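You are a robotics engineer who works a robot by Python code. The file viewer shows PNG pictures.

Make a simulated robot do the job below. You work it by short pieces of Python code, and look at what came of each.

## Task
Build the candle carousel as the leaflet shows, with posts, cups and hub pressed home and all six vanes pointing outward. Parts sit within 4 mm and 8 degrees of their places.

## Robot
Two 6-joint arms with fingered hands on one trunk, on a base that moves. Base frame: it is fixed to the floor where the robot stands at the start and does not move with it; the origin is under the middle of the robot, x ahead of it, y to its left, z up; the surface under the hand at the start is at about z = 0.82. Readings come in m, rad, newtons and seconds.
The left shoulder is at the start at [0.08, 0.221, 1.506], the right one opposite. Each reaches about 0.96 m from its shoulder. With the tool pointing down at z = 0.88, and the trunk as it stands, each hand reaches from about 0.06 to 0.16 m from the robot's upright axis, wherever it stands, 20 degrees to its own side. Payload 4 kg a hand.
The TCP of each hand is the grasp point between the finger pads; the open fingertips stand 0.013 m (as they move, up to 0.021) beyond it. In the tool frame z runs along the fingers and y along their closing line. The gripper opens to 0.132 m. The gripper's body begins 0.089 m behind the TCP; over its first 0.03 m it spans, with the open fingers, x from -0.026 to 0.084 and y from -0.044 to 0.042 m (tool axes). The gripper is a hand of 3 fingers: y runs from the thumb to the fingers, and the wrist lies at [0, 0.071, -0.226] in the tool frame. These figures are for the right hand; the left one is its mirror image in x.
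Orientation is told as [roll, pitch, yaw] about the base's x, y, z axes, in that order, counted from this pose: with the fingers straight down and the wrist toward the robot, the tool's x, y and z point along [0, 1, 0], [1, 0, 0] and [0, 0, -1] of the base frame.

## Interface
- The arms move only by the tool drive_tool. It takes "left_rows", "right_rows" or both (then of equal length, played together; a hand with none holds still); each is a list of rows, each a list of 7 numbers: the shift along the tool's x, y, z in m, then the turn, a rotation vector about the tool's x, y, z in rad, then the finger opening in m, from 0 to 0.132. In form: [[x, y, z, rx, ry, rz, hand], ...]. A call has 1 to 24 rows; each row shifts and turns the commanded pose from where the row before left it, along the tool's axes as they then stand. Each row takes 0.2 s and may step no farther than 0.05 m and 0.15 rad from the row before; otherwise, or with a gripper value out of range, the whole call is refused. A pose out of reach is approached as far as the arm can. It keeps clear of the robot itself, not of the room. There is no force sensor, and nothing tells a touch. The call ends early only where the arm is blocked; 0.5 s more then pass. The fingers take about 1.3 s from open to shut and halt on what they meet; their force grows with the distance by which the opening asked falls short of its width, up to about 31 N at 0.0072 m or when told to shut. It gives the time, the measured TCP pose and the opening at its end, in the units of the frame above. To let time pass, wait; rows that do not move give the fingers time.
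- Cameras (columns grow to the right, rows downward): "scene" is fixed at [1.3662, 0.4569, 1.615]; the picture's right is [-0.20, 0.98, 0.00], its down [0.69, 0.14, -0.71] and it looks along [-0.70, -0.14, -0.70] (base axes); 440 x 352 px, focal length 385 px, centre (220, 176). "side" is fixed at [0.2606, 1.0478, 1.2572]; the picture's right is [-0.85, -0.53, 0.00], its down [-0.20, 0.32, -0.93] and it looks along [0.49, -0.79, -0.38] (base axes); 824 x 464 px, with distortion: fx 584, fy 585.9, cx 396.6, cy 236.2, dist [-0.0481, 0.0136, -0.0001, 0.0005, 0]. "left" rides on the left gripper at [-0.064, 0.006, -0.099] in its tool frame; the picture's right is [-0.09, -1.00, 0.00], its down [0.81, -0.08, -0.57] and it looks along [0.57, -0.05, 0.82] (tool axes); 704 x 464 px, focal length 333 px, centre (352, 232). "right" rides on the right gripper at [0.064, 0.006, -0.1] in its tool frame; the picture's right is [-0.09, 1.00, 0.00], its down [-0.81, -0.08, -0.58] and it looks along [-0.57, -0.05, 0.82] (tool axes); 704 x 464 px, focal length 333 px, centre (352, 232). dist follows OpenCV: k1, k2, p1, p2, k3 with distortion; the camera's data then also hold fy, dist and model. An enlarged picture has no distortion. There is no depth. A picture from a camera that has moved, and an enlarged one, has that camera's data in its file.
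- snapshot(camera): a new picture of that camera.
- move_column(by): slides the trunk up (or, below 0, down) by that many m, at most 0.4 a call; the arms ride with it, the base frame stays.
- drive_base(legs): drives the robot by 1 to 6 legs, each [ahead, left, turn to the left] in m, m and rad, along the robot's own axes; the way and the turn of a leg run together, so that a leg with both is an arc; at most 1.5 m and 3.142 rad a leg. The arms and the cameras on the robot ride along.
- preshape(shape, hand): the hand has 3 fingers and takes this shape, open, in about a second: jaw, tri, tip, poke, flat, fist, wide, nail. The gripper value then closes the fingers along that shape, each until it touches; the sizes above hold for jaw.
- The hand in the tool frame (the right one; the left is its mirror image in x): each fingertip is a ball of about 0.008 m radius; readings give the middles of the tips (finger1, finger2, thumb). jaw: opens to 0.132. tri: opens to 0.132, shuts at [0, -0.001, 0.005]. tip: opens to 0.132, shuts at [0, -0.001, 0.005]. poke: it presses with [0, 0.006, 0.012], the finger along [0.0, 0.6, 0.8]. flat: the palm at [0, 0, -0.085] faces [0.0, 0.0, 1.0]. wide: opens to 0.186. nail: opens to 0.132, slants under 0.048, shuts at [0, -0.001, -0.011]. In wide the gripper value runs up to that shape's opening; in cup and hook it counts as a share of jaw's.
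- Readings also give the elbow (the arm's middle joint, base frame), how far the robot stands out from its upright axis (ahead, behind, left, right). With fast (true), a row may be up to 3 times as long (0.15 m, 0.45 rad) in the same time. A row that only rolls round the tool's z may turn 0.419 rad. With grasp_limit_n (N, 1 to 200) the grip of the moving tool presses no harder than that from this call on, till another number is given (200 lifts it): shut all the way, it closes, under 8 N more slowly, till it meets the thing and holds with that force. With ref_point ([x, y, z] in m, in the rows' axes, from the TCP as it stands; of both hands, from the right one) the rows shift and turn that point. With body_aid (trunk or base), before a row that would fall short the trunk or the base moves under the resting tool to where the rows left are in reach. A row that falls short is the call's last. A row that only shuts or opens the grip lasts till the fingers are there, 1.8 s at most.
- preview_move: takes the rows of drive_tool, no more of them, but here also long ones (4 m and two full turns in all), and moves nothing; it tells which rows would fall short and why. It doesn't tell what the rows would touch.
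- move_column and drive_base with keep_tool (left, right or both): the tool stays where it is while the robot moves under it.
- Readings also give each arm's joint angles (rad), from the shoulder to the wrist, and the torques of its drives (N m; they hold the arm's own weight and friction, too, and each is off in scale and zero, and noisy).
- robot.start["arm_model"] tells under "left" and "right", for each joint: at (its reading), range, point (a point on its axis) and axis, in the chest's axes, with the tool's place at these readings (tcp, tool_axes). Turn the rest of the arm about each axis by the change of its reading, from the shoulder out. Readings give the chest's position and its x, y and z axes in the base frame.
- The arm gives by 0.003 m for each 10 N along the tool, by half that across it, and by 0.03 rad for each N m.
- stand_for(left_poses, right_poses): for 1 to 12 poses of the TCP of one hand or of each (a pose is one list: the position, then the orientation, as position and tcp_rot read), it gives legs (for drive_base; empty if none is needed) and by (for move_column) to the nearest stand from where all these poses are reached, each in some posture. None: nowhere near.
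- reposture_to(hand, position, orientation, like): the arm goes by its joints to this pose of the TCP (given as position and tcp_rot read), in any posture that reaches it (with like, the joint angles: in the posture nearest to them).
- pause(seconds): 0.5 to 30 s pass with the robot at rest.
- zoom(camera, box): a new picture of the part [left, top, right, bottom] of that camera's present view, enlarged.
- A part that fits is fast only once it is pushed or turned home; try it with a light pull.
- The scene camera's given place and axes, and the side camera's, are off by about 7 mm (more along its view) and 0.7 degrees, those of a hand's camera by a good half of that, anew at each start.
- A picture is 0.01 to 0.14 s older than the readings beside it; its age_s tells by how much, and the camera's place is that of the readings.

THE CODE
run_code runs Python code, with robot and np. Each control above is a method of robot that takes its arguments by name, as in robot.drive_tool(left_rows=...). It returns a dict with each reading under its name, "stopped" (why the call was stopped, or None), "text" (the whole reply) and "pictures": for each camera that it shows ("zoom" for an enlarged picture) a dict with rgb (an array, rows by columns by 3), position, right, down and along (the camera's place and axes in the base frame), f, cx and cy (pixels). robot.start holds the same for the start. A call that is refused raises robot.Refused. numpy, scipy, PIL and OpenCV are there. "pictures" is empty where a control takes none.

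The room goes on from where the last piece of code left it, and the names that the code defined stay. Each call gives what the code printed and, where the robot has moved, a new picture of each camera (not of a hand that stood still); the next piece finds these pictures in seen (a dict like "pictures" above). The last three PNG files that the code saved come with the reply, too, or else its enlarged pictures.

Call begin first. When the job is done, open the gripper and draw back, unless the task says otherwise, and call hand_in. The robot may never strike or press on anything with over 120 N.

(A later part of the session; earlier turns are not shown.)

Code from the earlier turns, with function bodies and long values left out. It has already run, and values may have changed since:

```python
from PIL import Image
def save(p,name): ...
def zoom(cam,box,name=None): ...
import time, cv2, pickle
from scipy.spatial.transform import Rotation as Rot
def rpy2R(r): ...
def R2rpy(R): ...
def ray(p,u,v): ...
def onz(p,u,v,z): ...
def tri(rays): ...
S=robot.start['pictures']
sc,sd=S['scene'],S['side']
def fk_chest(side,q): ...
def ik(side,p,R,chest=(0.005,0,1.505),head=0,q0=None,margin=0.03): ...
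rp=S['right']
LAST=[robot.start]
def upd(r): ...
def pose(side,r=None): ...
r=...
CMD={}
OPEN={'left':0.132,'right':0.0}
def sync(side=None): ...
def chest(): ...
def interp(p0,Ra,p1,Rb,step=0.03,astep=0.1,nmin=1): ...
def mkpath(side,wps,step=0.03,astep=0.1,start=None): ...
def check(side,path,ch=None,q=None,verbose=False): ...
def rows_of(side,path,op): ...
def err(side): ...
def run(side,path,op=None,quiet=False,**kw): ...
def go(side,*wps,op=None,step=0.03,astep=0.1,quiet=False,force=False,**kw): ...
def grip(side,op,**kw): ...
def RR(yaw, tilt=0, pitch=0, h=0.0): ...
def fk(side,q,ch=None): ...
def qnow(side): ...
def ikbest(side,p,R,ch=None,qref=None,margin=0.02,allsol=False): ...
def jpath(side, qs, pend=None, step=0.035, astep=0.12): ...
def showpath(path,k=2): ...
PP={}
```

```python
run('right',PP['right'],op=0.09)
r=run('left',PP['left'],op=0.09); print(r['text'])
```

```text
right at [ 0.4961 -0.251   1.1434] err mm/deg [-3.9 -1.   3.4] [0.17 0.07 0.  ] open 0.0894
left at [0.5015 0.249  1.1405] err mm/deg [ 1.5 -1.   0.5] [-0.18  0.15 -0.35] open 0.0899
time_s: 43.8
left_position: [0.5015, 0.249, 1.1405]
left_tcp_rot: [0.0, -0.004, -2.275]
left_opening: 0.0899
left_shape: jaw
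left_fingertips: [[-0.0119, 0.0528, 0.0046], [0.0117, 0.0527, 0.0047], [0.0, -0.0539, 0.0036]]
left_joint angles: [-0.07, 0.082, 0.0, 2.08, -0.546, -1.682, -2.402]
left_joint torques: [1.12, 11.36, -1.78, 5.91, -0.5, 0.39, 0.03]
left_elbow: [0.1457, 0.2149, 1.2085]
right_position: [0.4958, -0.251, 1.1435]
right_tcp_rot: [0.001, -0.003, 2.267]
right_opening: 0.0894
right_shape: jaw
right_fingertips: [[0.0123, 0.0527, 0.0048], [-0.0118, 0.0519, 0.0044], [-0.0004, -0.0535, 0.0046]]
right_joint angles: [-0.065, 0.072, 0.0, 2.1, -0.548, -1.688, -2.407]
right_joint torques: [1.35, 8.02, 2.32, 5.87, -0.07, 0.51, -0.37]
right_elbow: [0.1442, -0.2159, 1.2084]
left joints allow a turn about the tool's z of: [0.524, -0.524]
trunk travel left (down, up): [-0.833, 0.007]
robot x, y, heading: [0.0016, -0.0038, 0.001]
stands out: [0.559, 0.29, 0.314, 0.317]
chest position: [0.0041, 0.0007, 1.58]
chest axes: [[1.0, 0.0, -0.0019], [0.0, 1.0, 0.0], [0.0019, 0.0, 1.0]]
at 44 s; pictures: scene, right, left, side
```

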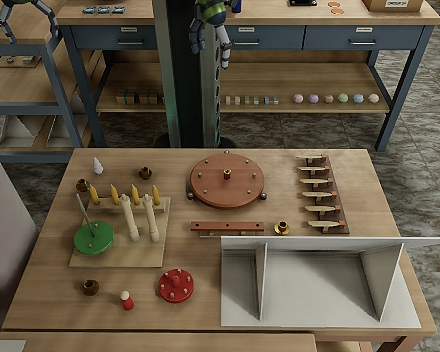

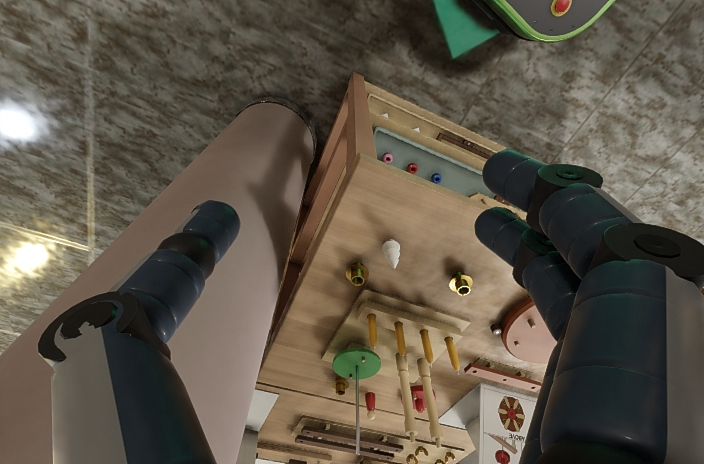

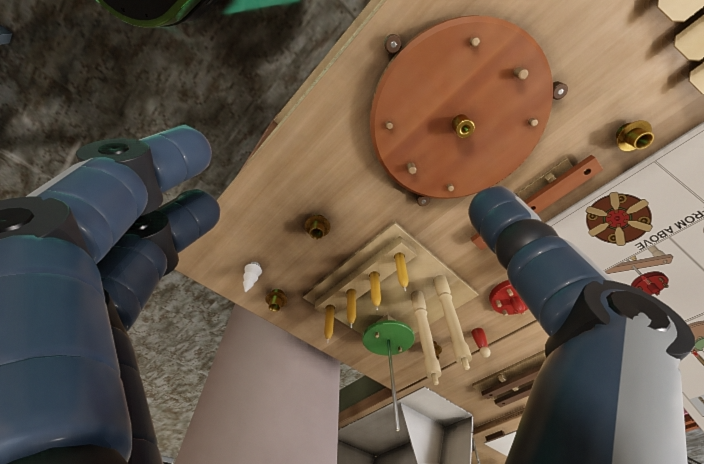

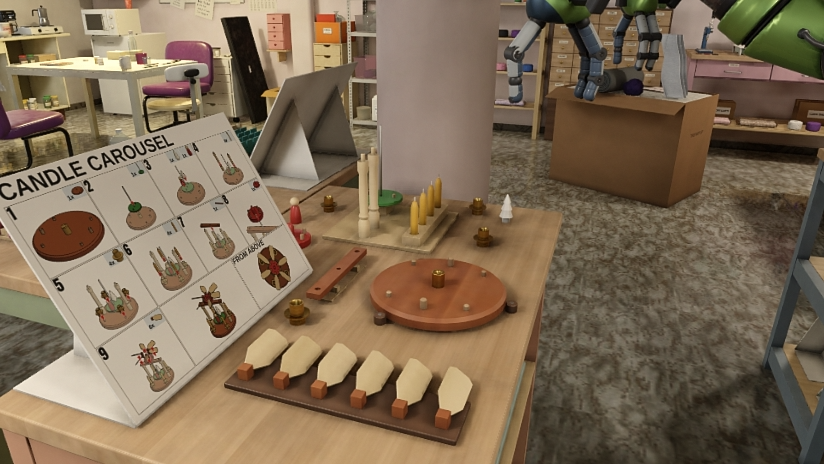

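```python
sync()
print(tri([ray(S['right'],281,211),ray(seen['right'],357.5,153)]))
print(tri([ray(S['right'],281,211),ray(seen['right'],357.5,153),ray(seen['left'],176,268)]))
print('edge',[onz(seen['left'],u,v,0.82) for u,v in ((176,268),(275,118),(372,0))])
print('leg foot',onz(seen['right'],353,73,0.0),onz(seen['right'],366,78,0.0))
print('pillar',onz(seen['right'],265,98,0.0),onz(seen['right'],315,125,0.0),onz(seen['right'],240,110,0.0))
print('bush',tri([ray(seen['left'],467,129),ray(S['left'],538,300)]), onz(seen['left'],467,129,0.87))
zoom('right',[330,0,630,200],'z1.png')
zoom('left',[100,0,400,200],'z2.png')
```

```text
(array([ 0.5791, -0.1835,  0.8128]), [np.float64(0.0008663972797345484), np.float64(0.0008663972797344949)])
(array([ 0.5809, -0.1825,  0.8112]), [np.float64(0.0024347589451501586), np.float64(0.0019229031761696831), np.float64(0.003509122420764716)])
edge [array([ 0.5809, -0.1706,  0.82  ]), array([0.492 , 0.1348, 0.82  ]), array([0.4601, 0.2999, 0.82  ])]
leg foot [ 0.6114 -0.1647  0.    ] [ 0.5988 -0.1189  0.    ]
pillar [ 0.8568 -0.3753  0.    ] [ 0.8374 -0.1796  0.    ] [ 0.9461 -0.4312  0.    ]
bush (array([0.6314, 0.3251, 0.8496]), [np.float64(0.003531769979631374), np.float64(0.003531769979631348)]) [0.6192 0.3206 0.87  ]
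at 44 s; pictures: z1.png, z2.png
```

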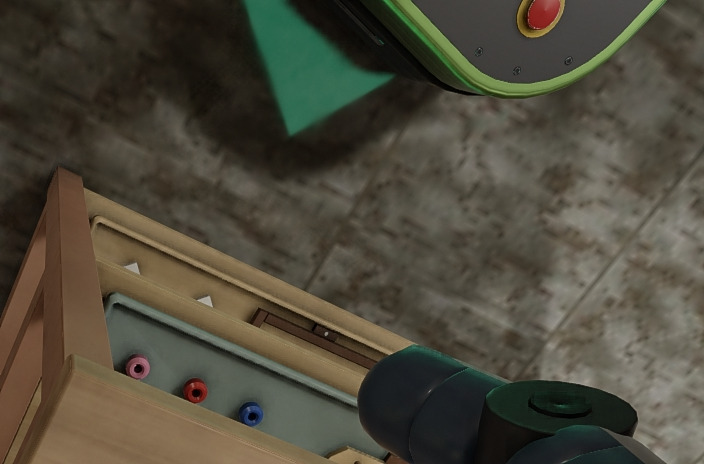

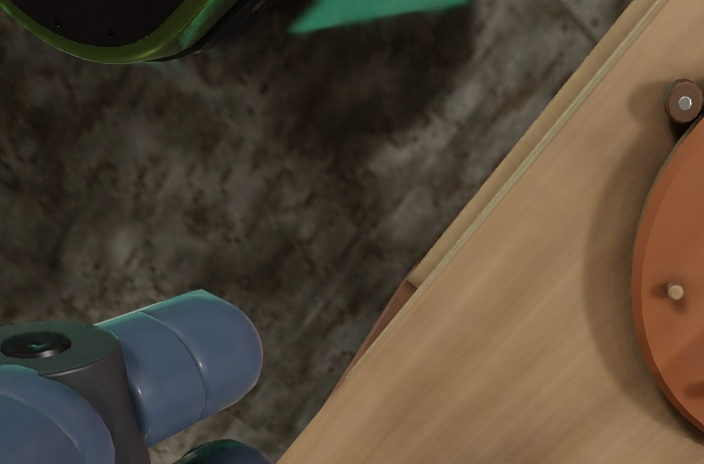

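```python
r=upd(robot.drive_base(legs=[[0,0,0.19],[0,0.196,0],[0.14,0,0]])); print(r['text']); sync()
```

```text
time_s: 48.1
left_position: [0.5417, 0.5561, 1.1421]
left_tcp_rot: [0.002, -0.002, -2.083]
left_opening: 0.0899
left_shape: jaw
left_fingertips: [[-0.0119, 0.0528, 0.0046], [0.0117, 0.0527, 0.0047], [0.0, -0.0539, 0.0036]]
left_joint angles: [-0.07, 0.079, 0.0, 2.084, -0.548, -1.684, -2.402]
left_joint torques: [0.72, 12.04, -1.03, 5.54, -0.29, 0.48, 0.12]
left_elbow: [0.203, 0.4583, 1.2081]
right_position: [0.6321, 0.0653, 1.1438]
right_tcp_rot: [0.001, -0.002, 2.46]
right_opening: 0.0894
right_shape: jaw
right_fingertips: [[0.0123, 0.0527, 0.0048], [-0.0118, 0.0519, 0.0044], [-0.0004, -0.0535, 0.0046]]
right_joint angles: [-0.065, 0.07, 0.0, 2.1, -0.548, -1.688, -2.407]
right_joint torques: [1.51, 9.1, 1.32, 5.65, 0.04, 0.62, -0.28]
right_elbow: [0.2774, 0.0339, 1.207]
trunk travel left (down, up): [-0.832, 0.008]
robot x, y, heading: [0.0976, 0.2201, 0.185]
stands out: [0.556, 0.29, 0.314, 0.317]
chest position: [0.1012, 0.2194, 1.5797]
chest axes: [[0.9821, 0.1881, -0.0009], [-0.1881, 0.9821, -0.0001], [0.0009, 0.0003, 1.0]]
at 48 s; pictures: scene, right, left, side
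```

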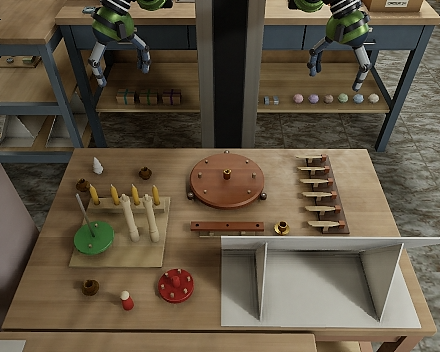

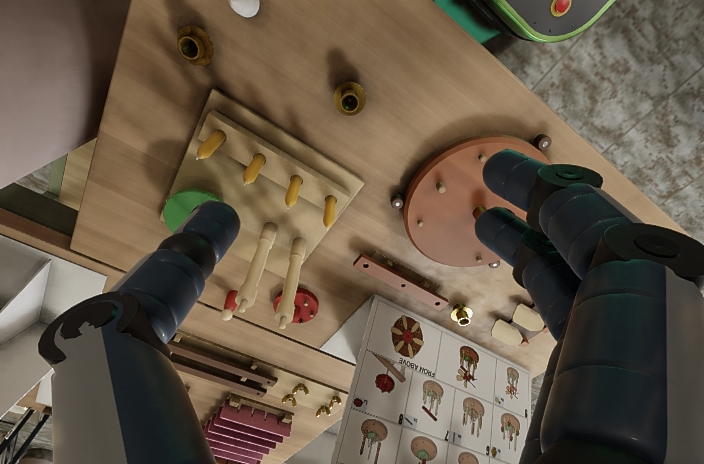

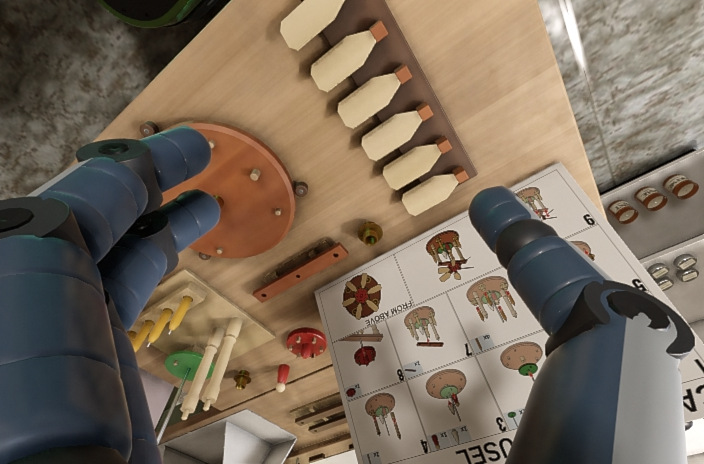

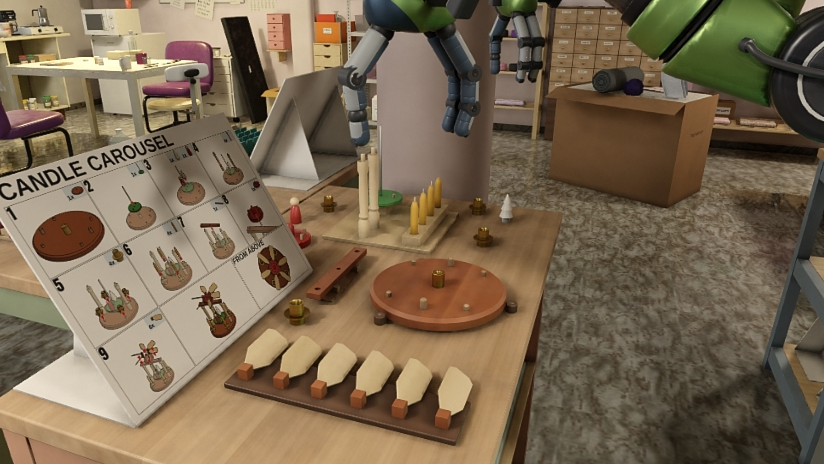

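```python
H=0.19; C0=np.array([0.621,0.321,0.])
RH=Rot.from_euler('z',H).as_matrix()
def W(X,Y,z): return C0+RH@np.array([X,Y,z])
def Tt(p): return RH.T@(np.array(p)-C0)
def RT(yaw,tilt=0,pitch=0): return RR(yaw,tilt,pitch,H)
def hand_spheres(side,op):
    m=1 if side=='right' else -1; L=[]
    yt=op/2+0.008
    yk=0.034+0.024*op/0.132; zk=-0.036
    def seg(a,b,r0,r1,n):
        for s in np.linspace(0,1,n): L.append([*(np.array(a)*(1-s)+np.array(b)*s),r0*(1-s)+r1*s])
    for x,sg in ((0.012,1),(-0.012,1),(0,-1)):
        seg([x,sg*yt,0.005],[x,sg*yk,zk],0.008,0.0115,7)
        seg([x,sg*yk,zk],[x,sg*0.027,-0.09],0.0115,0.012,7)
    for y in (-0.016,0,0.014): L.append([0,y,-0.115,0.03]); L.append([0,y,-0.135,0.032])
    L.append([m*0.064,0.006,-0.104,0.021]); L.append([m*0.045,0.004,-0.12,0.014])
    L.append([-m*0.032,-0.01,-0.125,0.016])
    seg([0,0.008,-0.153],[0,0.068,-0.226],0.04,0.046,5)
    return np.array(L)
def spheres(side,p,R,op,q=None):
    L=hand_spheres(side,op); P=np.c_[L[:,:3]@R.T+p,L[:,3]]
    if q is not None:
        pts=fk(side,q)[2]; E=[]
        for s in np.linspace(0,1,10): E.append([*(pts[5]*(1-s)+pts[3]*s),0.065])
        P=np.r_[P,np.array(E)]
    return P
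OBS={}  # name -> (a,b,r) capsules
def cap(n,a,b,r): OBS[n]=(np.array(a,float),np.array(b,float),r)
def vcap(n,xy,z0,z1,r): cap(n,[xy[0],xy[1],z0],[xy[0],xy[1],z1-r*0.5],r)
def clear(P,skip=()):
    res={'table':(P[:,2]-P[:,3]).min()-TZ}
    for n,(a,b,r) in OBS.items():
        if any(n.startswith(s) for s in skip): continue
        d=b-a; t=np.clip((P[:,:3]-a)@d/(d@d+1e-12),0,1)
        res[n]=(np.linalg.norm(P[:,:3]-a-t[:,None]*d,axis=1)-P[:,3]-r).min()
    return res
TZ=0.82
# leaflet corners from the two fixed cameras
for n,a,b in (('top right',(221,237),(223,112.5)),):
    print(n,tri([ray(sc,*a),ray(sd,*b)]), Tt(tri([ray(sc,*a),ray(sd,*b)])[0]))
print('leaflet bottom',Tt(onz(sd,314,271,0.82)),Tt(onz(sd,135,427,0.82)))
print('spindle top',Tt(tri([ray(sc,78,193),ray(sd,377.5,122)])[0]))
for side,p in (('right',(0.0,-0.1,1.0)),('left',(0.0,0.1,1.0))):
    sg=1 if side=='right' else -1
    for yaw in (0,60,90,120,150,170,-60,-90,-120,-150):
        print(side,yaw*sg,ikbest(side,W(*p),RT(yaw*sg)))
```

```text
top right (array([0.9944, 0.385 , 1.0906]), [np.float64(0.0064754227414649665), np.float64(0.0064754227414648745)]) [ 0.3787 -0.0077  1.0906]
leaflet bottom [ 0.2418 -0.0221  0.82  ] [0.2374 0.4054 0.82  ]
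spindle top [ 0.2313 -0.3028  1.0321]
right 0 None
right 60 None
right 90 [-0.4036  0.3083  0.      1.3425 -0.6716 -1.8916 -1.3091]
right 120 [-0.4149  0.2055  0.      1.4853 -0.6923 -1.5958 -1.7338]
right 150 [-0.3837  0.113   0.      1.6042 -0.5539 -1.29   -2.1969]
right 170 [-0.339   0.0701  0.      1.6563 -0.3564 -1.1248 -2.5747]
right -60 [-0.1263  0.307   0.      1.3444  0.6737 -1.889   1.3135]
right -90 [-0.1154  0.2041  0.      1.487   0.6928 -1.5927  1.7382]
right -120 [-0.1472  0.112   0.      1.6054  0.5525 -1.2872  2.2022]
right -150 [-0.2203  0.0565  0.      1.6724  0.2217 -1.0681  2.7977]
left 0 None
left -60 None
left -90 [-0.3944  0.3022  0.      1.351  -0.6726 -1.8887 -1.3167]
left -120 [-0.4051  0.1993  0.      1.4931 -0.6907 -1.5919 -1.741 ]
left -150 [-0.3729  0.1073  0.      1.6109 -0.5494 -1.2861 -2.2052]
left -170 [-0.3275  0.0649  0.      1.662  -0.3496 -1.1219 -2.5848]
left 60 [-0.1161  0.3048  0.      1.3467  0.673  -1.8945  1.3066]
left 90 [-0.1045  0.202   0.      1.4891  0.6945 -1.5986  1.7311]
left 120 [-0.1355  0.1093  0.      1.608   0.5572 -1.2924  2.1934]
left 150 [-0.2081  0.0528  0.      1.676   0.2297 -1.0704  2.7863]
at 48 s; pictures: none, as the robot has not moved
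```

```python
for k,Y in enumerate(np.linspace(-0.015,0.42,16)): cap(f'leaf{k}',W(0.24,Y,0.82),W(0.38,Y,1.09),0.012)
cap('leafback',W(0.38,-0.0,0.83),W(0.38,-0.0,1.08),0.01)
cap('pillar',[0.98,-0.265,0],[0.98,-0.265,2.5],0.17)
vcap('spindle',W(0.231,-0.303,0),0.82,1.04,0.012)
vcap('post1',[0.856,0.19],0.82,1.0,0.018);vcap('post2',[0.865,0.145],0.82,1.0,0.018)
def path_clear(side,path,op=None,skip=(),q=None,ch=None):
    op=OPEN[side] if op is None else op
    c,h=ch or chest(); q=qnow(side) if q is None else q; best=(9,'',0); worst=0
    for i,(p,R) in enumerate(path):
        q,e=ik(side,p,R,c,h,q,margin=0.0); worst=max(worst,e)
        res=clear(spheres(side,p,R,op,q),skip); n=min(res,key=res.get)
        if res[n]<best[0]: best=(round(float(res[n]),4),n,i)
    return best,worst
def goj(side,p,R,op=None,minclear=0.02,skip=(),quiet=False,step=0.035,astep=0.12,q=None,fine=False):
    q=ikbest(side,p,R) if q is None else q
    if q is None: raise RuntimeError('no ik')
    path=jpath(side,[q],pend=(np.array(p,float),R),step=step,astep=astep)
    b,w=path_clear(side,path,max(op or 0,OPEN[side]),skip)
    if b[0]<minclear: showpath(path); raise RuntimeError(f'clearance {b}')
    return run(side,path,op,quiet)
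VIEWS=[]
def snap(cam,name=None):
    r=robot.snapshot(camera=cam); p=r['pictures'][cam]
    if name: save(p,name)
    return p
def view(side):
    p=snap(side); VIEWS.append(dict(side=side,pic=p,pose=pose(side),cmd=CMD[side],op=OPEN[side])); return p
def sheet(pics,name,cols=3,scale=0.66):
    ims=[cv2.resize(p['rgb'] if isinstance(p,dict) else p,None,fx=scale,fy=scale,interpolation=cv2.INTER_AREA) for p in pics]
    h=max(i.shape[0] for i in ims);w=max(i.shape[1] for i in ims); rows=(len(ims)+cols-1)//cols
    out=np.zeros((rows*h,cols*w,3),np.uint8)
    for k,i in enumerate(ims): out[k//cols*h:k//cols*h+i.shape[0],k%cols*w:k%cols*w+i.shape[1]]=i
    Image.fromarray(out).save(name)
plan=[((0.05,-0.25,1.12),120,0,0),((0.15,-0.22,1.13),150,0,0),((0.2,-0.18,1.12),130,20,0),((0.08,-0.08,1.08),130,0,0),((0.06,-0.03,1.0),100,0,0),((0.04,0.02,0.98),150,0,0),((0.0,-0.06,0.98),120,20,10),((0.05,-0.12,1.0),165,-15,0),((0.05,-0.26,1.02),100,0,0)]
for p,y,t,pi in plan:
    try:
        goj('right',W(*p),RT(y,t,pi),op=0.132); view('right')
    except RuntimeError as e: print('skip',p,e)
sheet([v['pic'] for v in VIEWS],'s.png')
```

```text
right at [0.7177 0.0851 1.12  ] err mm/deg [0.39 0.16 0.  ] [0.05 0.12 0.09] open 0.132
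right at [0.8109 0.1316 1.1284] err mm/deg [ 1.05 -1.69 -1.6 ] [-0.04  0.07  0.06] open 0.132
skip (0.2, -0.18, 1.12) no ik
right at [0.7176 0.2568 1.0812] err mm/deg [ 2.93 -0.75  1.2 ] [-0.31 -0.11  0.06] open 0.132
right at [0.6899 0.3013 0.9991] err mm/deg [ 4.31 -1.57 -0.9 ] [-0.3  -0.18 -0.02] open 0.132
right at [0.6577 0.3465 0.9802] err mm/deg [ 1.2  -1.69  0.2 ] [-0.04 -0.29 -0.17] open 0.132
right at [0.6352 0.261  0.9779] err mm/deg [ 2.87 -1.08 -2.1 ] [-0.09 -0.08  0.08] open 0.132
right at [0.695  0.2105 0.9987] err mm/deg [ 2.24 -2.1  -1.3 ] [-0.21  0.07  0.07] open 0.132
right at [0.7209 0.0753 1.0194] err mm/deg [ 1.7   0.18 -0.6 ] [ 0.09 -0.09 -0.13] open 0.132
at 65 s; pictures: scene, right, side, s.png
```

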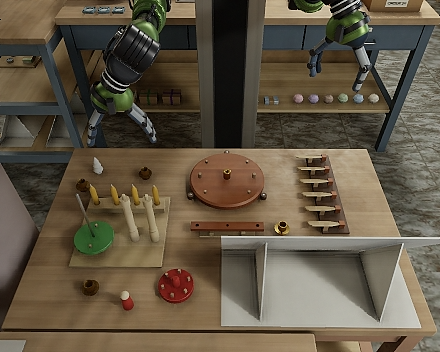

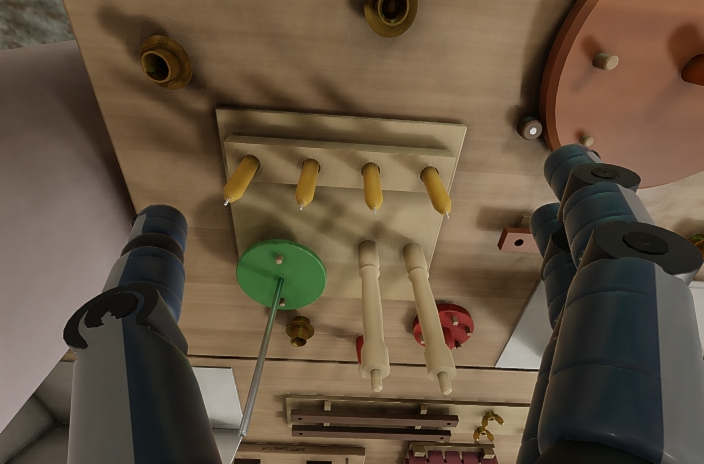

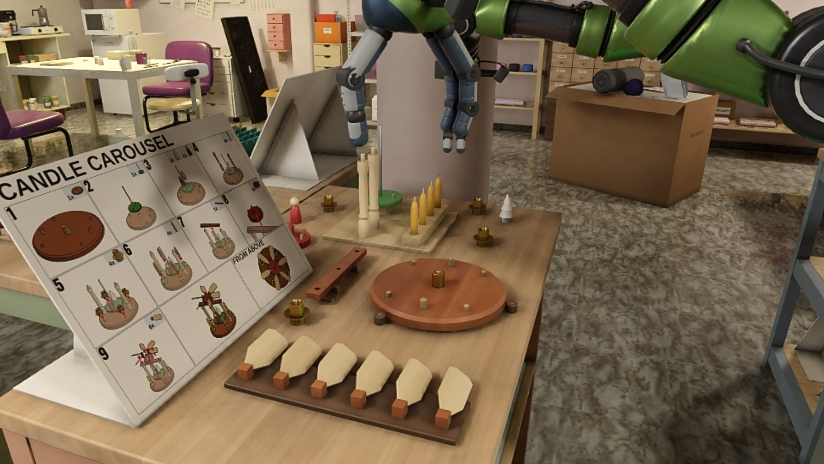

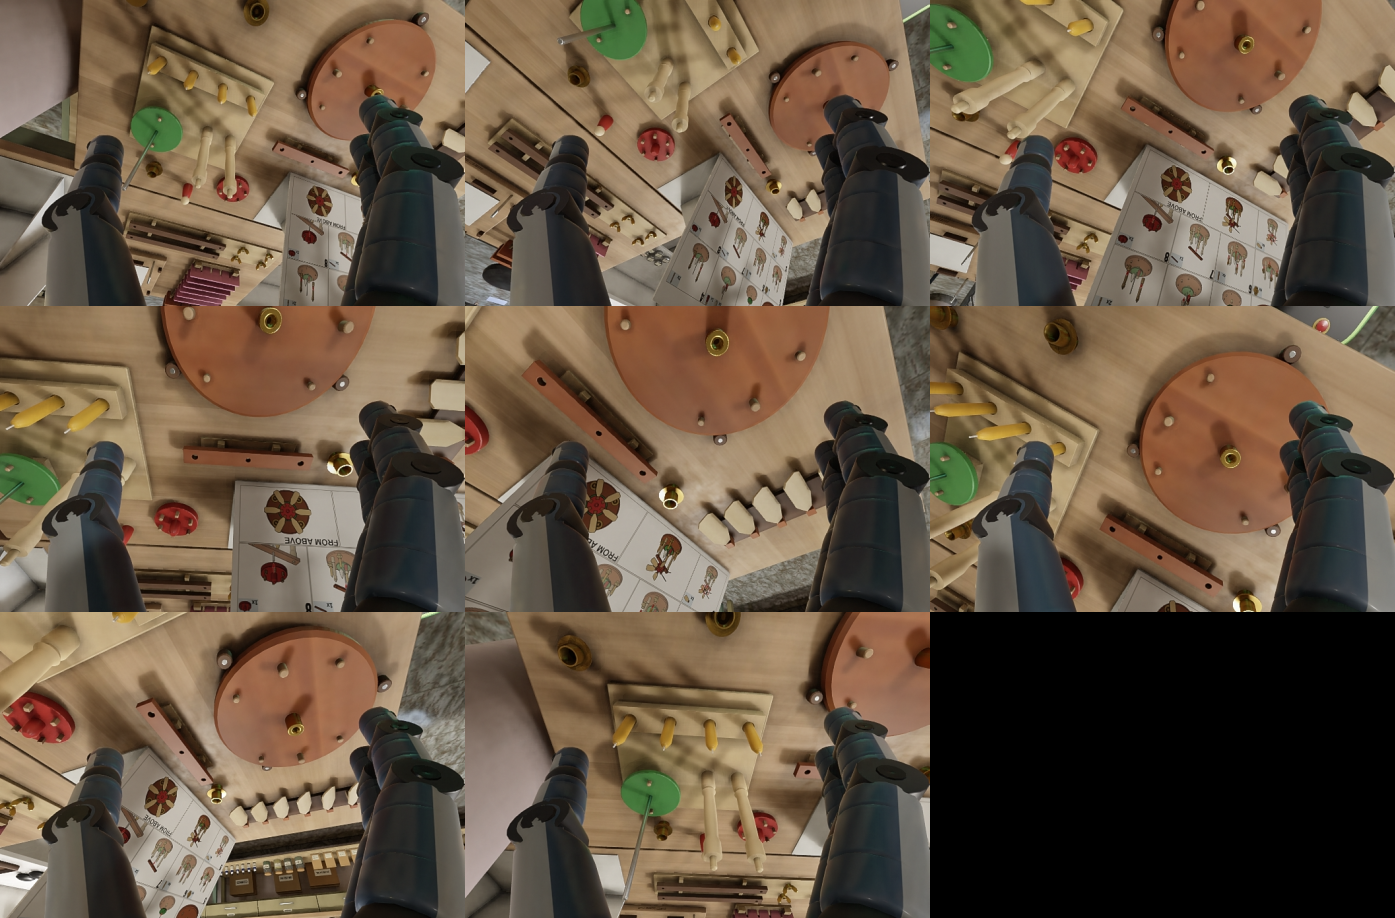

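```python
n0=len(VIEWS)
plan=[((-0.02,-0.22,1.12),110,0,0),((-0.04,-0.2,1.12),-100,0,0),((-0.05,-0.03,1.0),-90,0,0),((-0.04,-0.05,0.98),-130,0,0),((0.0,-0.02,1.02),-90,-25,0),((-0.1,-0.3,1.02),-110,0,0),((-0.05,-0.32,1.12),-120,0,0)]
for p,y,t,pi in plan:
    try:
        goj('right',W(*p),RT(y,t,pi),op=0.132); view('right')
    except RuntimeError as e: print('skip',p,e)
plan=[((0.05,0.28,1.05),-110,0,0),((0.06,0.03,1.0),-100,0,0),((0.04,-0.02,0.98),-150,0,0),((0.0,0.06,0.98),-120,-20,10),((0.05,0.12,1.0),-165,15,0),((0.0,0.2,1.12),-110,0,0),((-0.04,0.2,1.12),100,0,0),((-0.05,0.03,1.0),90,0,0),((-0.04,0.05,0.98),130,0,0),((0.0,0.02,1.02),90,25,0),((-0.1,0.28,1.0),100,0,0)]
for p,y,t,pi in plan:
    try:
        goj('left',W(*p),RT(y,t,pi),op=0.132); view('left')
    except RuntimeError as e: print('skip',p,e)
sheet([v['pic'] for v in VIEWS[n0:]],'s.png',cols=4,scale=0.55)
```

```text
right at [0.646  0.1012 1.1182] err mm/deg [ 3.09  0.02 -1.8 ] [ 0.05  0.03 -0.05] open 0.132
right at [0.621  0.1166 1.1168] err mm/deg [ 1.51 -0.44 -3.2 ] [-0.    0.23 -0.15] open 0.132
right at [0.5786 0.2834 1.0016] err mm/deg [1.03 1.3  1.6 ] [ 0.03  0.12 -0.13] open 0.132
right at [0.5928 0.2644 0.9788] err mm/deg [ 1.64  0.05 -1.2 ] [-0.03 -0.05 -0.23] open 0.132
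right at [0.6272 0.3009 1.0184] err mm/deg [ 2.42 -0.46 -1.6 ] [-0.18  0.01 -0.07] open 0.132
right at [0.5806 0.0069 1.0174] err mm/deg [ 1.14 -0.61 -2.6 ] [-0.12 -0.04 -0.24] open 0.132
right at [ 0.636  -0.0018  1.1184] err mm/deg [ 3.67  0.88 -1.6 ] [ 0.02 -0.13 -0.09] open 0.132
left at [0.6241 0.6085 1.0519] err mm/deg [6.88 3.1  1.9 ] [ 0.05  0.28 -0.12] open 0.1317
left at [0.6776 0.3581 0.9999] err mm/deg [ 3.35 -3.69 -0.1 ] [-0.12  0.17 -0.15] open 0.1317
left at [0.666  0.3084 0.9778] err mm/deg [ 1.94 -0.51 -2.2 ] [ 0.34  0.14 -0.23] open 0.1317
left at [0.6123 0.3793 0.979 ] err mm/deg [ 2.63 -0.62 -1.  ] [ 0.01  0.3  -0.15] open 0.1317
left at [0.6483 0.4498 1.    ] err mm/deg [0.86 1.52 0.  ] [ 0.02  0.33 -0.01] open 0.1317
left at [0.5853 0.5179 1.1191] err mm/deg [ 2.07  0.5  -0.9 ] [ 0.22 -0.09  0.05] open 0.1317
left at [0.5469 0.5101 1.1202] err mm/deg [2.95 0.25 0.2 ] [0.09 0.09 0.04] open 0.1317
left at [0.5678 0.3432 1.0019] err mm/deg [1.57 2.18 1.9 ] [0.15 0.15 0.18] open 0.1317
left at [0.5743 0.3633 0.9807] err mm/deg [2.02 0.75 0.7 ] [-0.13  0.11  0.  ] open 0.1317
left at [0.6187 0.3422 1.019 ] err mm/deg [ 1.48  1.56 -1.  ] [ 0.06 -0.01  0.07] open 0.1317
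left at [0.4739 0.58   0.9987] err mm/deg [ 3.98  2.92 -1.3 ] [-0.06  0.16 -0.13] open 0.1317
at 126 s; pictures: scene, right, left, side, s.png
```

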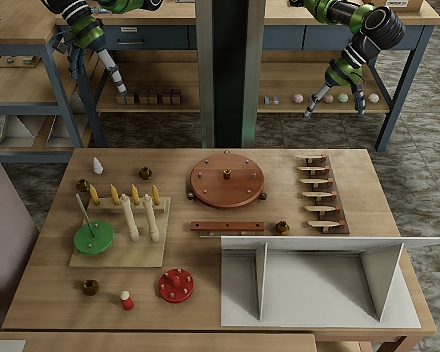

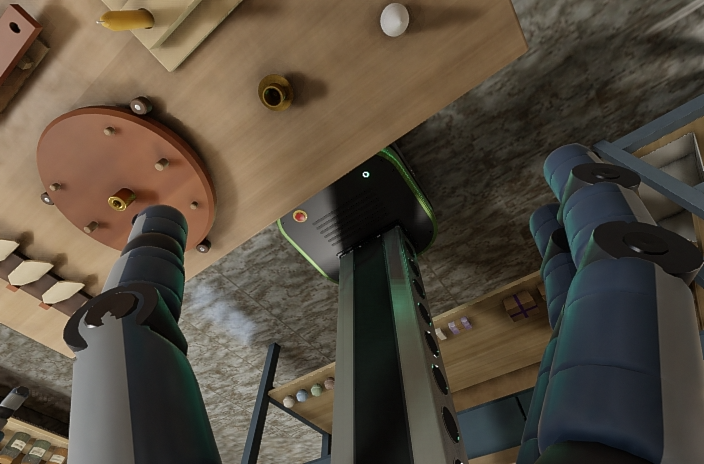

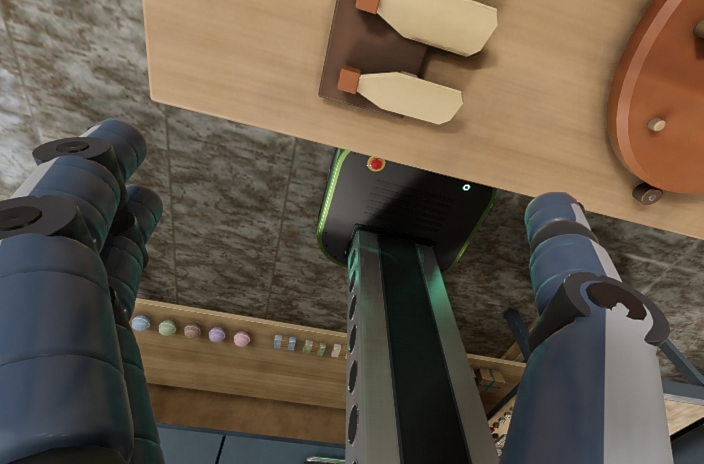

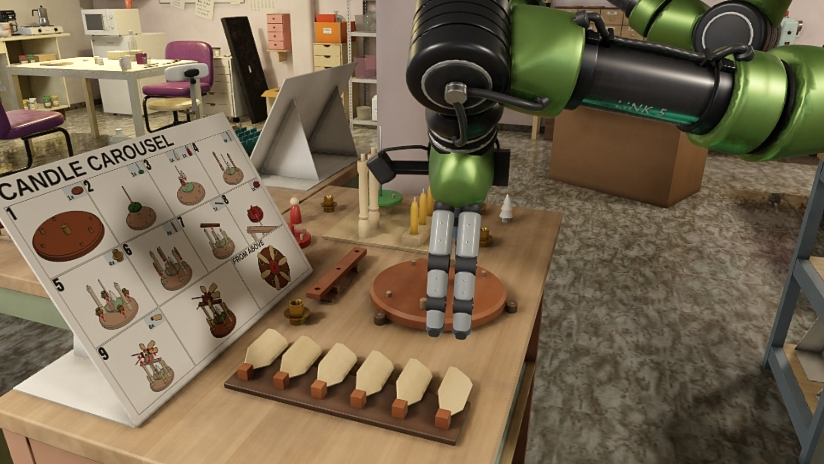

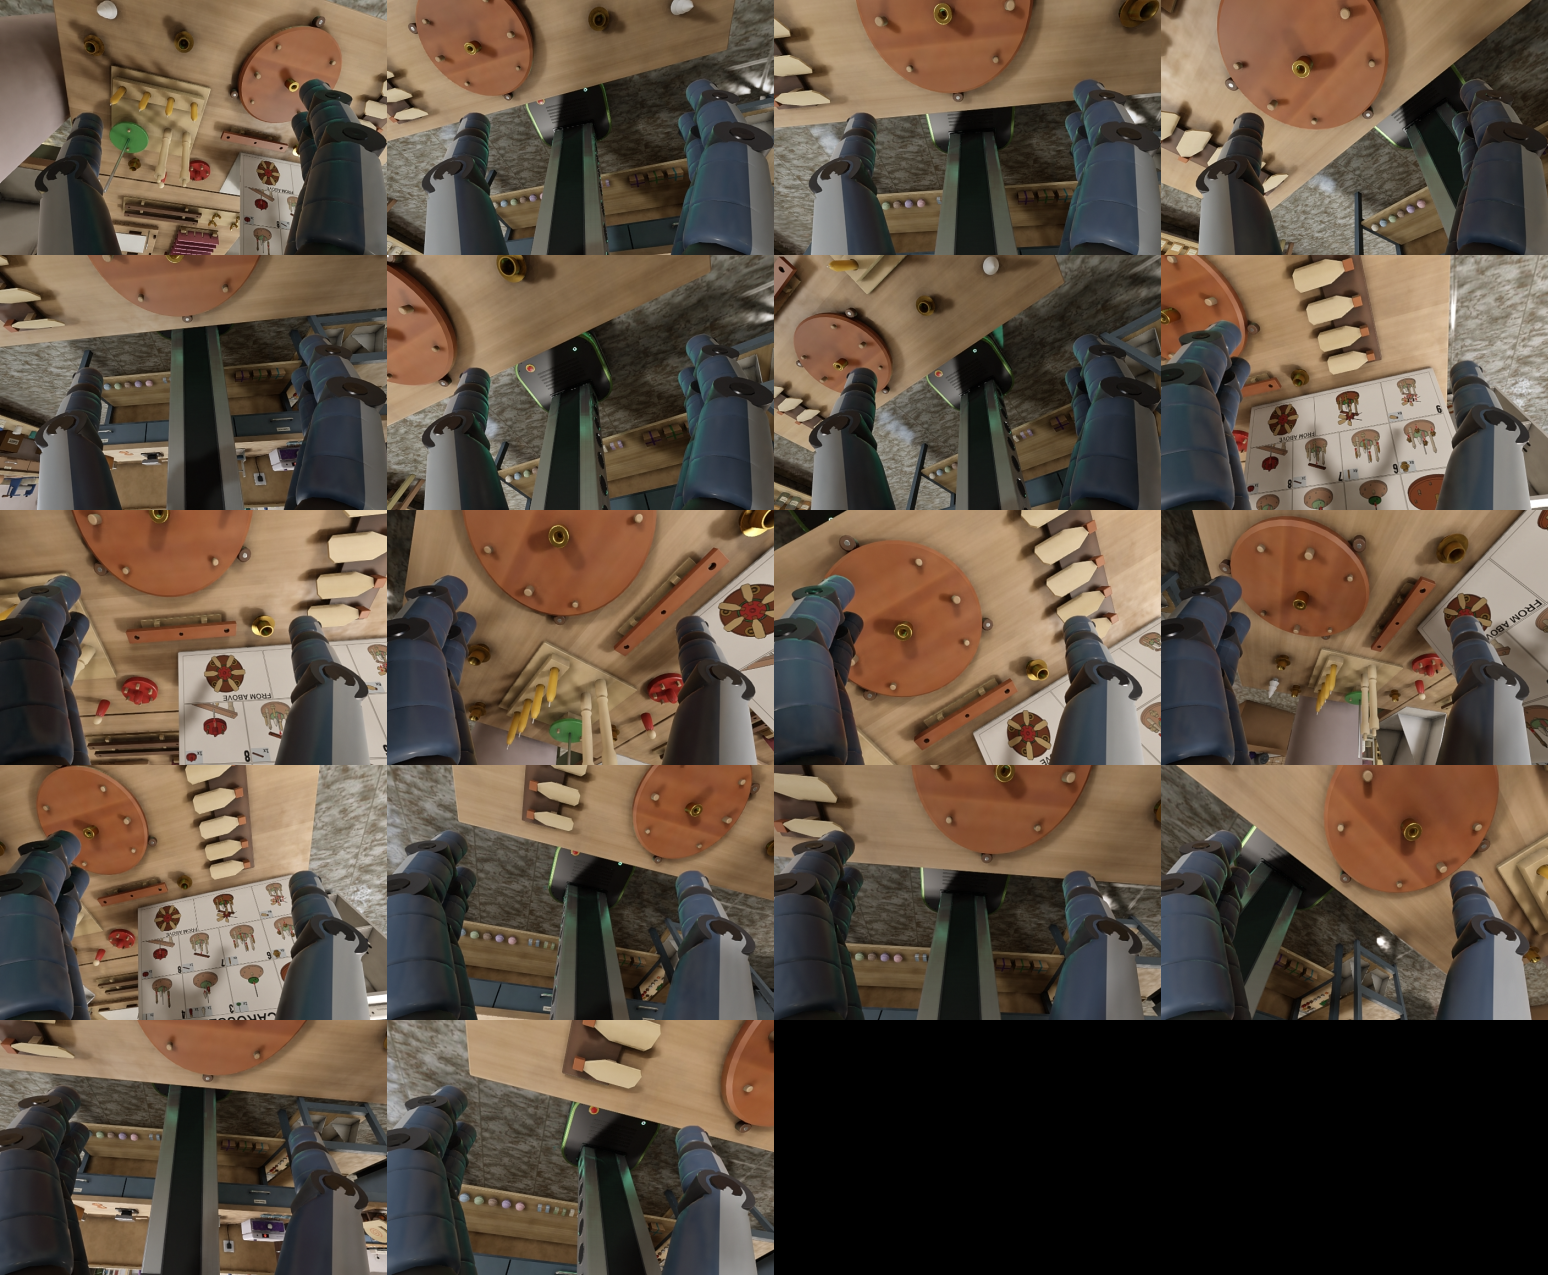

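```python
pickle.dump(VIEWS,open('views.pkl','wb'))
def camR(p):
    M=np.array([p['right'],p['down'],p['along']]).T; U,_,Vt=np.linalg.svd(M); return U@Vt
# nominal mounts
MN={}
for s in ('left','right'):
    ts=[];Rs=[]
    for v in VIEWS:
        if v['side']==s:
            p,R=v['pose']; ts.append(R.T@(v['pic']['position']-p)); Rs.append(R.T@camR(v['pic']))
    MN[s]=(np.mean(ts,0),Rot.from_matrix(Rs).mean().as_matrix()); print(s,MN[s][0],np.std(ts,0),(Rot.from_matrix(Rs)*Rot.from_matrix(MN[s][1]).inv()).magnitude().max())
MASK={}
m=np.full((464,704),255,np.uint8)
cv2.fillPoly(m,[np.array([(55,464),(55,310),(100,270),(128,200),(195,195),(195,330),(228,464)]),np.array([(520,464),(520,200),(535,135),(600,135),(650,170),(704,240),(704,464)])],0); MASK['right']=m
m=np.full((464,704),255,np.uint8)
cv2.fillPoly(m,[np.array([(0,464),(0,190),(30,135),(120,110),(155,130),(170,200),(170,464)]),np.array([(495,464),(520,300),(518,185),(590,185),(680,310),(680,464)])],0); MASK['left']=m
sift=cv2.SIFT_create(nfeatures=5000,contrastThreshold=0.012)
def feats(rgb,mask=None):
    g=cv2.cvtColor(rgb,cv2.COLOR_RGB2GRAY)
    k,d=sift.detectAndCompute(g,mask)
    d=np.sqrt(d/(d.sum(1,keepdims=True)+1e-9))
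    return np.array([x.pt for x in k])-0.25+0.5,d   # to edge-based pixel coordinates
t=time.time()
for v in VIEWS: v['kp'],v['ds']=feats(v['pic']['rgb'],MASK[v['side']])
print([len(v['kp']) for v in VIEWS],time.time()-t)
def dirs(p,kp):
    d=np.c_[(kp[:,0]-p['cx'])/p['f'],(kp[:,1]-p['cy'])/p['f'],np.ones(len(kp))]@camR(p).T
    return d/np.linalg.norm(d,axis=1,keepdims=True)
def match(a,b,gate=0.03,ratio=0.8):
    S_=a['ds']@b['ds'].T; D=np.sqrt(np.maximum(2-2*S_,0))
    j=D.argmin(1); i=np.arange(len(j)); d1=D[i,j]; back=D.argmin(0); D[i,j]=9; d2=D.min(1)
    ok=(d1<ratio*d2)&(back[j]==i); i,j=i[ok],j[ok]
    da=dirs(a['pic'],a['kp'][i]);db=dirs(b['pic'],b['kp'][j]); bl=b['pic']['position']-a['pic']['position']
    n=np.cross(bl,da);n/=np.linalg.norm(n,axis=1,keepdims=True)
    e=np.abs((n*db).sum(1))
    c=(da*db).sum(1); ta=((da@bl)-c*(db@bl))/(1-c*c+1e-12); tb=(c*(da@bl)-(db@bl))/(1-c*c+1e-12)
    ok=(e<gate)&(ta>0.08)&(tb>0.08)&(ta<3)
    return i[ok],j[ok]
MT={}
for a in range(len(VIEWS)):
    for b in range(a+1,len(VIEWS)):
        i,j=match(VIEWS[a],VIEWS[b])
        if len(i)>=8: MT[a,b]=(i,j)
print(len(MT),sum(len(x[0]) for x in MT.values()),time.time()-t)
```

```text
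left [-0.0639  0.006  -0.1005] [0.0011 0.001  0.0012] 0.003292748746289393
right [ 0.0641  0.0059 -0.0995] [0.0006 0.0009 0.0007] 0.004370917270934552
[962, 1112, 934, 598, 947, 528, 1227, 689, 918, 1775, 1295, 1556, 1192, 1822, 1852, 1872, 715, 808, 671, 978, 1728, 2105, 1251, 1437, 1312, 2054] 2.6620900630950928
193 15921 5.494150876998901
at 126 s; pictures: none, as the robot has not moved
```

```python
r=robot.snapshot(camera='left'); print(r['text']); print(r['pictures']['left']['position'],VIEWS[-1]['pic']['position'],VIEWS[-1]['pose'][0])
r=upd(robot.pause(seconds=0.5)); print(r['left_position'],r['left_tcp_rot'],r['right_position'],r['right_tcp_rot'])
p,R=pose('left'); print(R.T@(snap('left')['position']-p))
for k in range(6):
    go('left',(CMD['left'][0]+[0,0,0.004*(1 if k%2==0 else -1)],None))
    p,R=pose('left'); print('   ',R.T@(snap('left')['position']-p))
    r=upd(robot.pause(seconds=0.5));p,R=pose('left'); print('   ',R.T@(snap('left')['position']-p),*err('left'))
```

```text
taken
[0.5329 0.6066 1.1001] [0.5329 0.6066 1.1001] [0.4739 0.58   0.9987]
[0.4727, 0.5816, 1.0] [0.003, -0.002, 1.934] [0.635, -0.0022, 1.1195] [0.004, 0.001, -1.906]
[-0.0644  0.0025 -0.1003]
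left at [0.4745 0.5789 1.0036] err mm/deg [ 4.58  1.82 -0.4 ] [ 0.05  0.2  -0.08] open 0.1317
    [-0.0636  0.0061 -0.1007]
    [-0.0636  0.0061 -0.1007] [ 4.5809  1.5247 -0.6   ] [ 0.0459  0.2014 -0.076 ]
left at [0.4732 0.578  0.9997] err mm/deg [ 3.28  0.92 -0.3 ] [ 0.13  0.3  -0.08] open 0.1317
    [-0.065   0.0048 -0.1003]
    [-0.0652  0.0048 -0.1003] [ 3.1809  0.9247 -0.5   ] [0.2063 0.2628 0.0389]
left at [0.4732 0.578  1.0024] err mm/deg [ 3.28  0.92 -1.6 ] [0.21 0.26 0.04] open 0.1317
    [-0.065   0.005  -0.1012]
    [-0.065   0.0049 -0.1012] [ 3.3809  1.0247 -1.4   ] [0.2063 0.2628 0.0389]
left at [0.4722 0.5779 1.0008] err mm/deg [2.28 0.82 0.8 ] [0.21 0.26 0.04] open 0.1317
    [-0.0636  0.0056 -0.0989]
    [-0.0637  0.0056 -0.0989] [2.3809 0.7247 0.7   ] [0.2063 0.2628 0.0389]
left at [0.472  0.5771 1.0037] err mm/deg [ 2.08  0.02 -0.3 ] [0.21 0.26 0.04] open 0.1317
    [-0.0651  0.0064 -0.0999]
    [-0.0648  0.0048 -0.1011] [ 1.3809  1.1247 -0.6   ] [0.2063 0.2628 0.0389]
left at [0.4715 0.5768 0.9999] err mm/deg [ 1.58 -0.28 -0.1 ] [0.21 0.26 0.04] open 0.1317
    [-0.0649  0.0056 -0.1012]
    [-0.0649  0.0056 -0.1013] [ 1.4809 -0.4753 -0.4   ] [0.2063 0.2628 0.0389]
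at 135 s; pictures: scene, side
```

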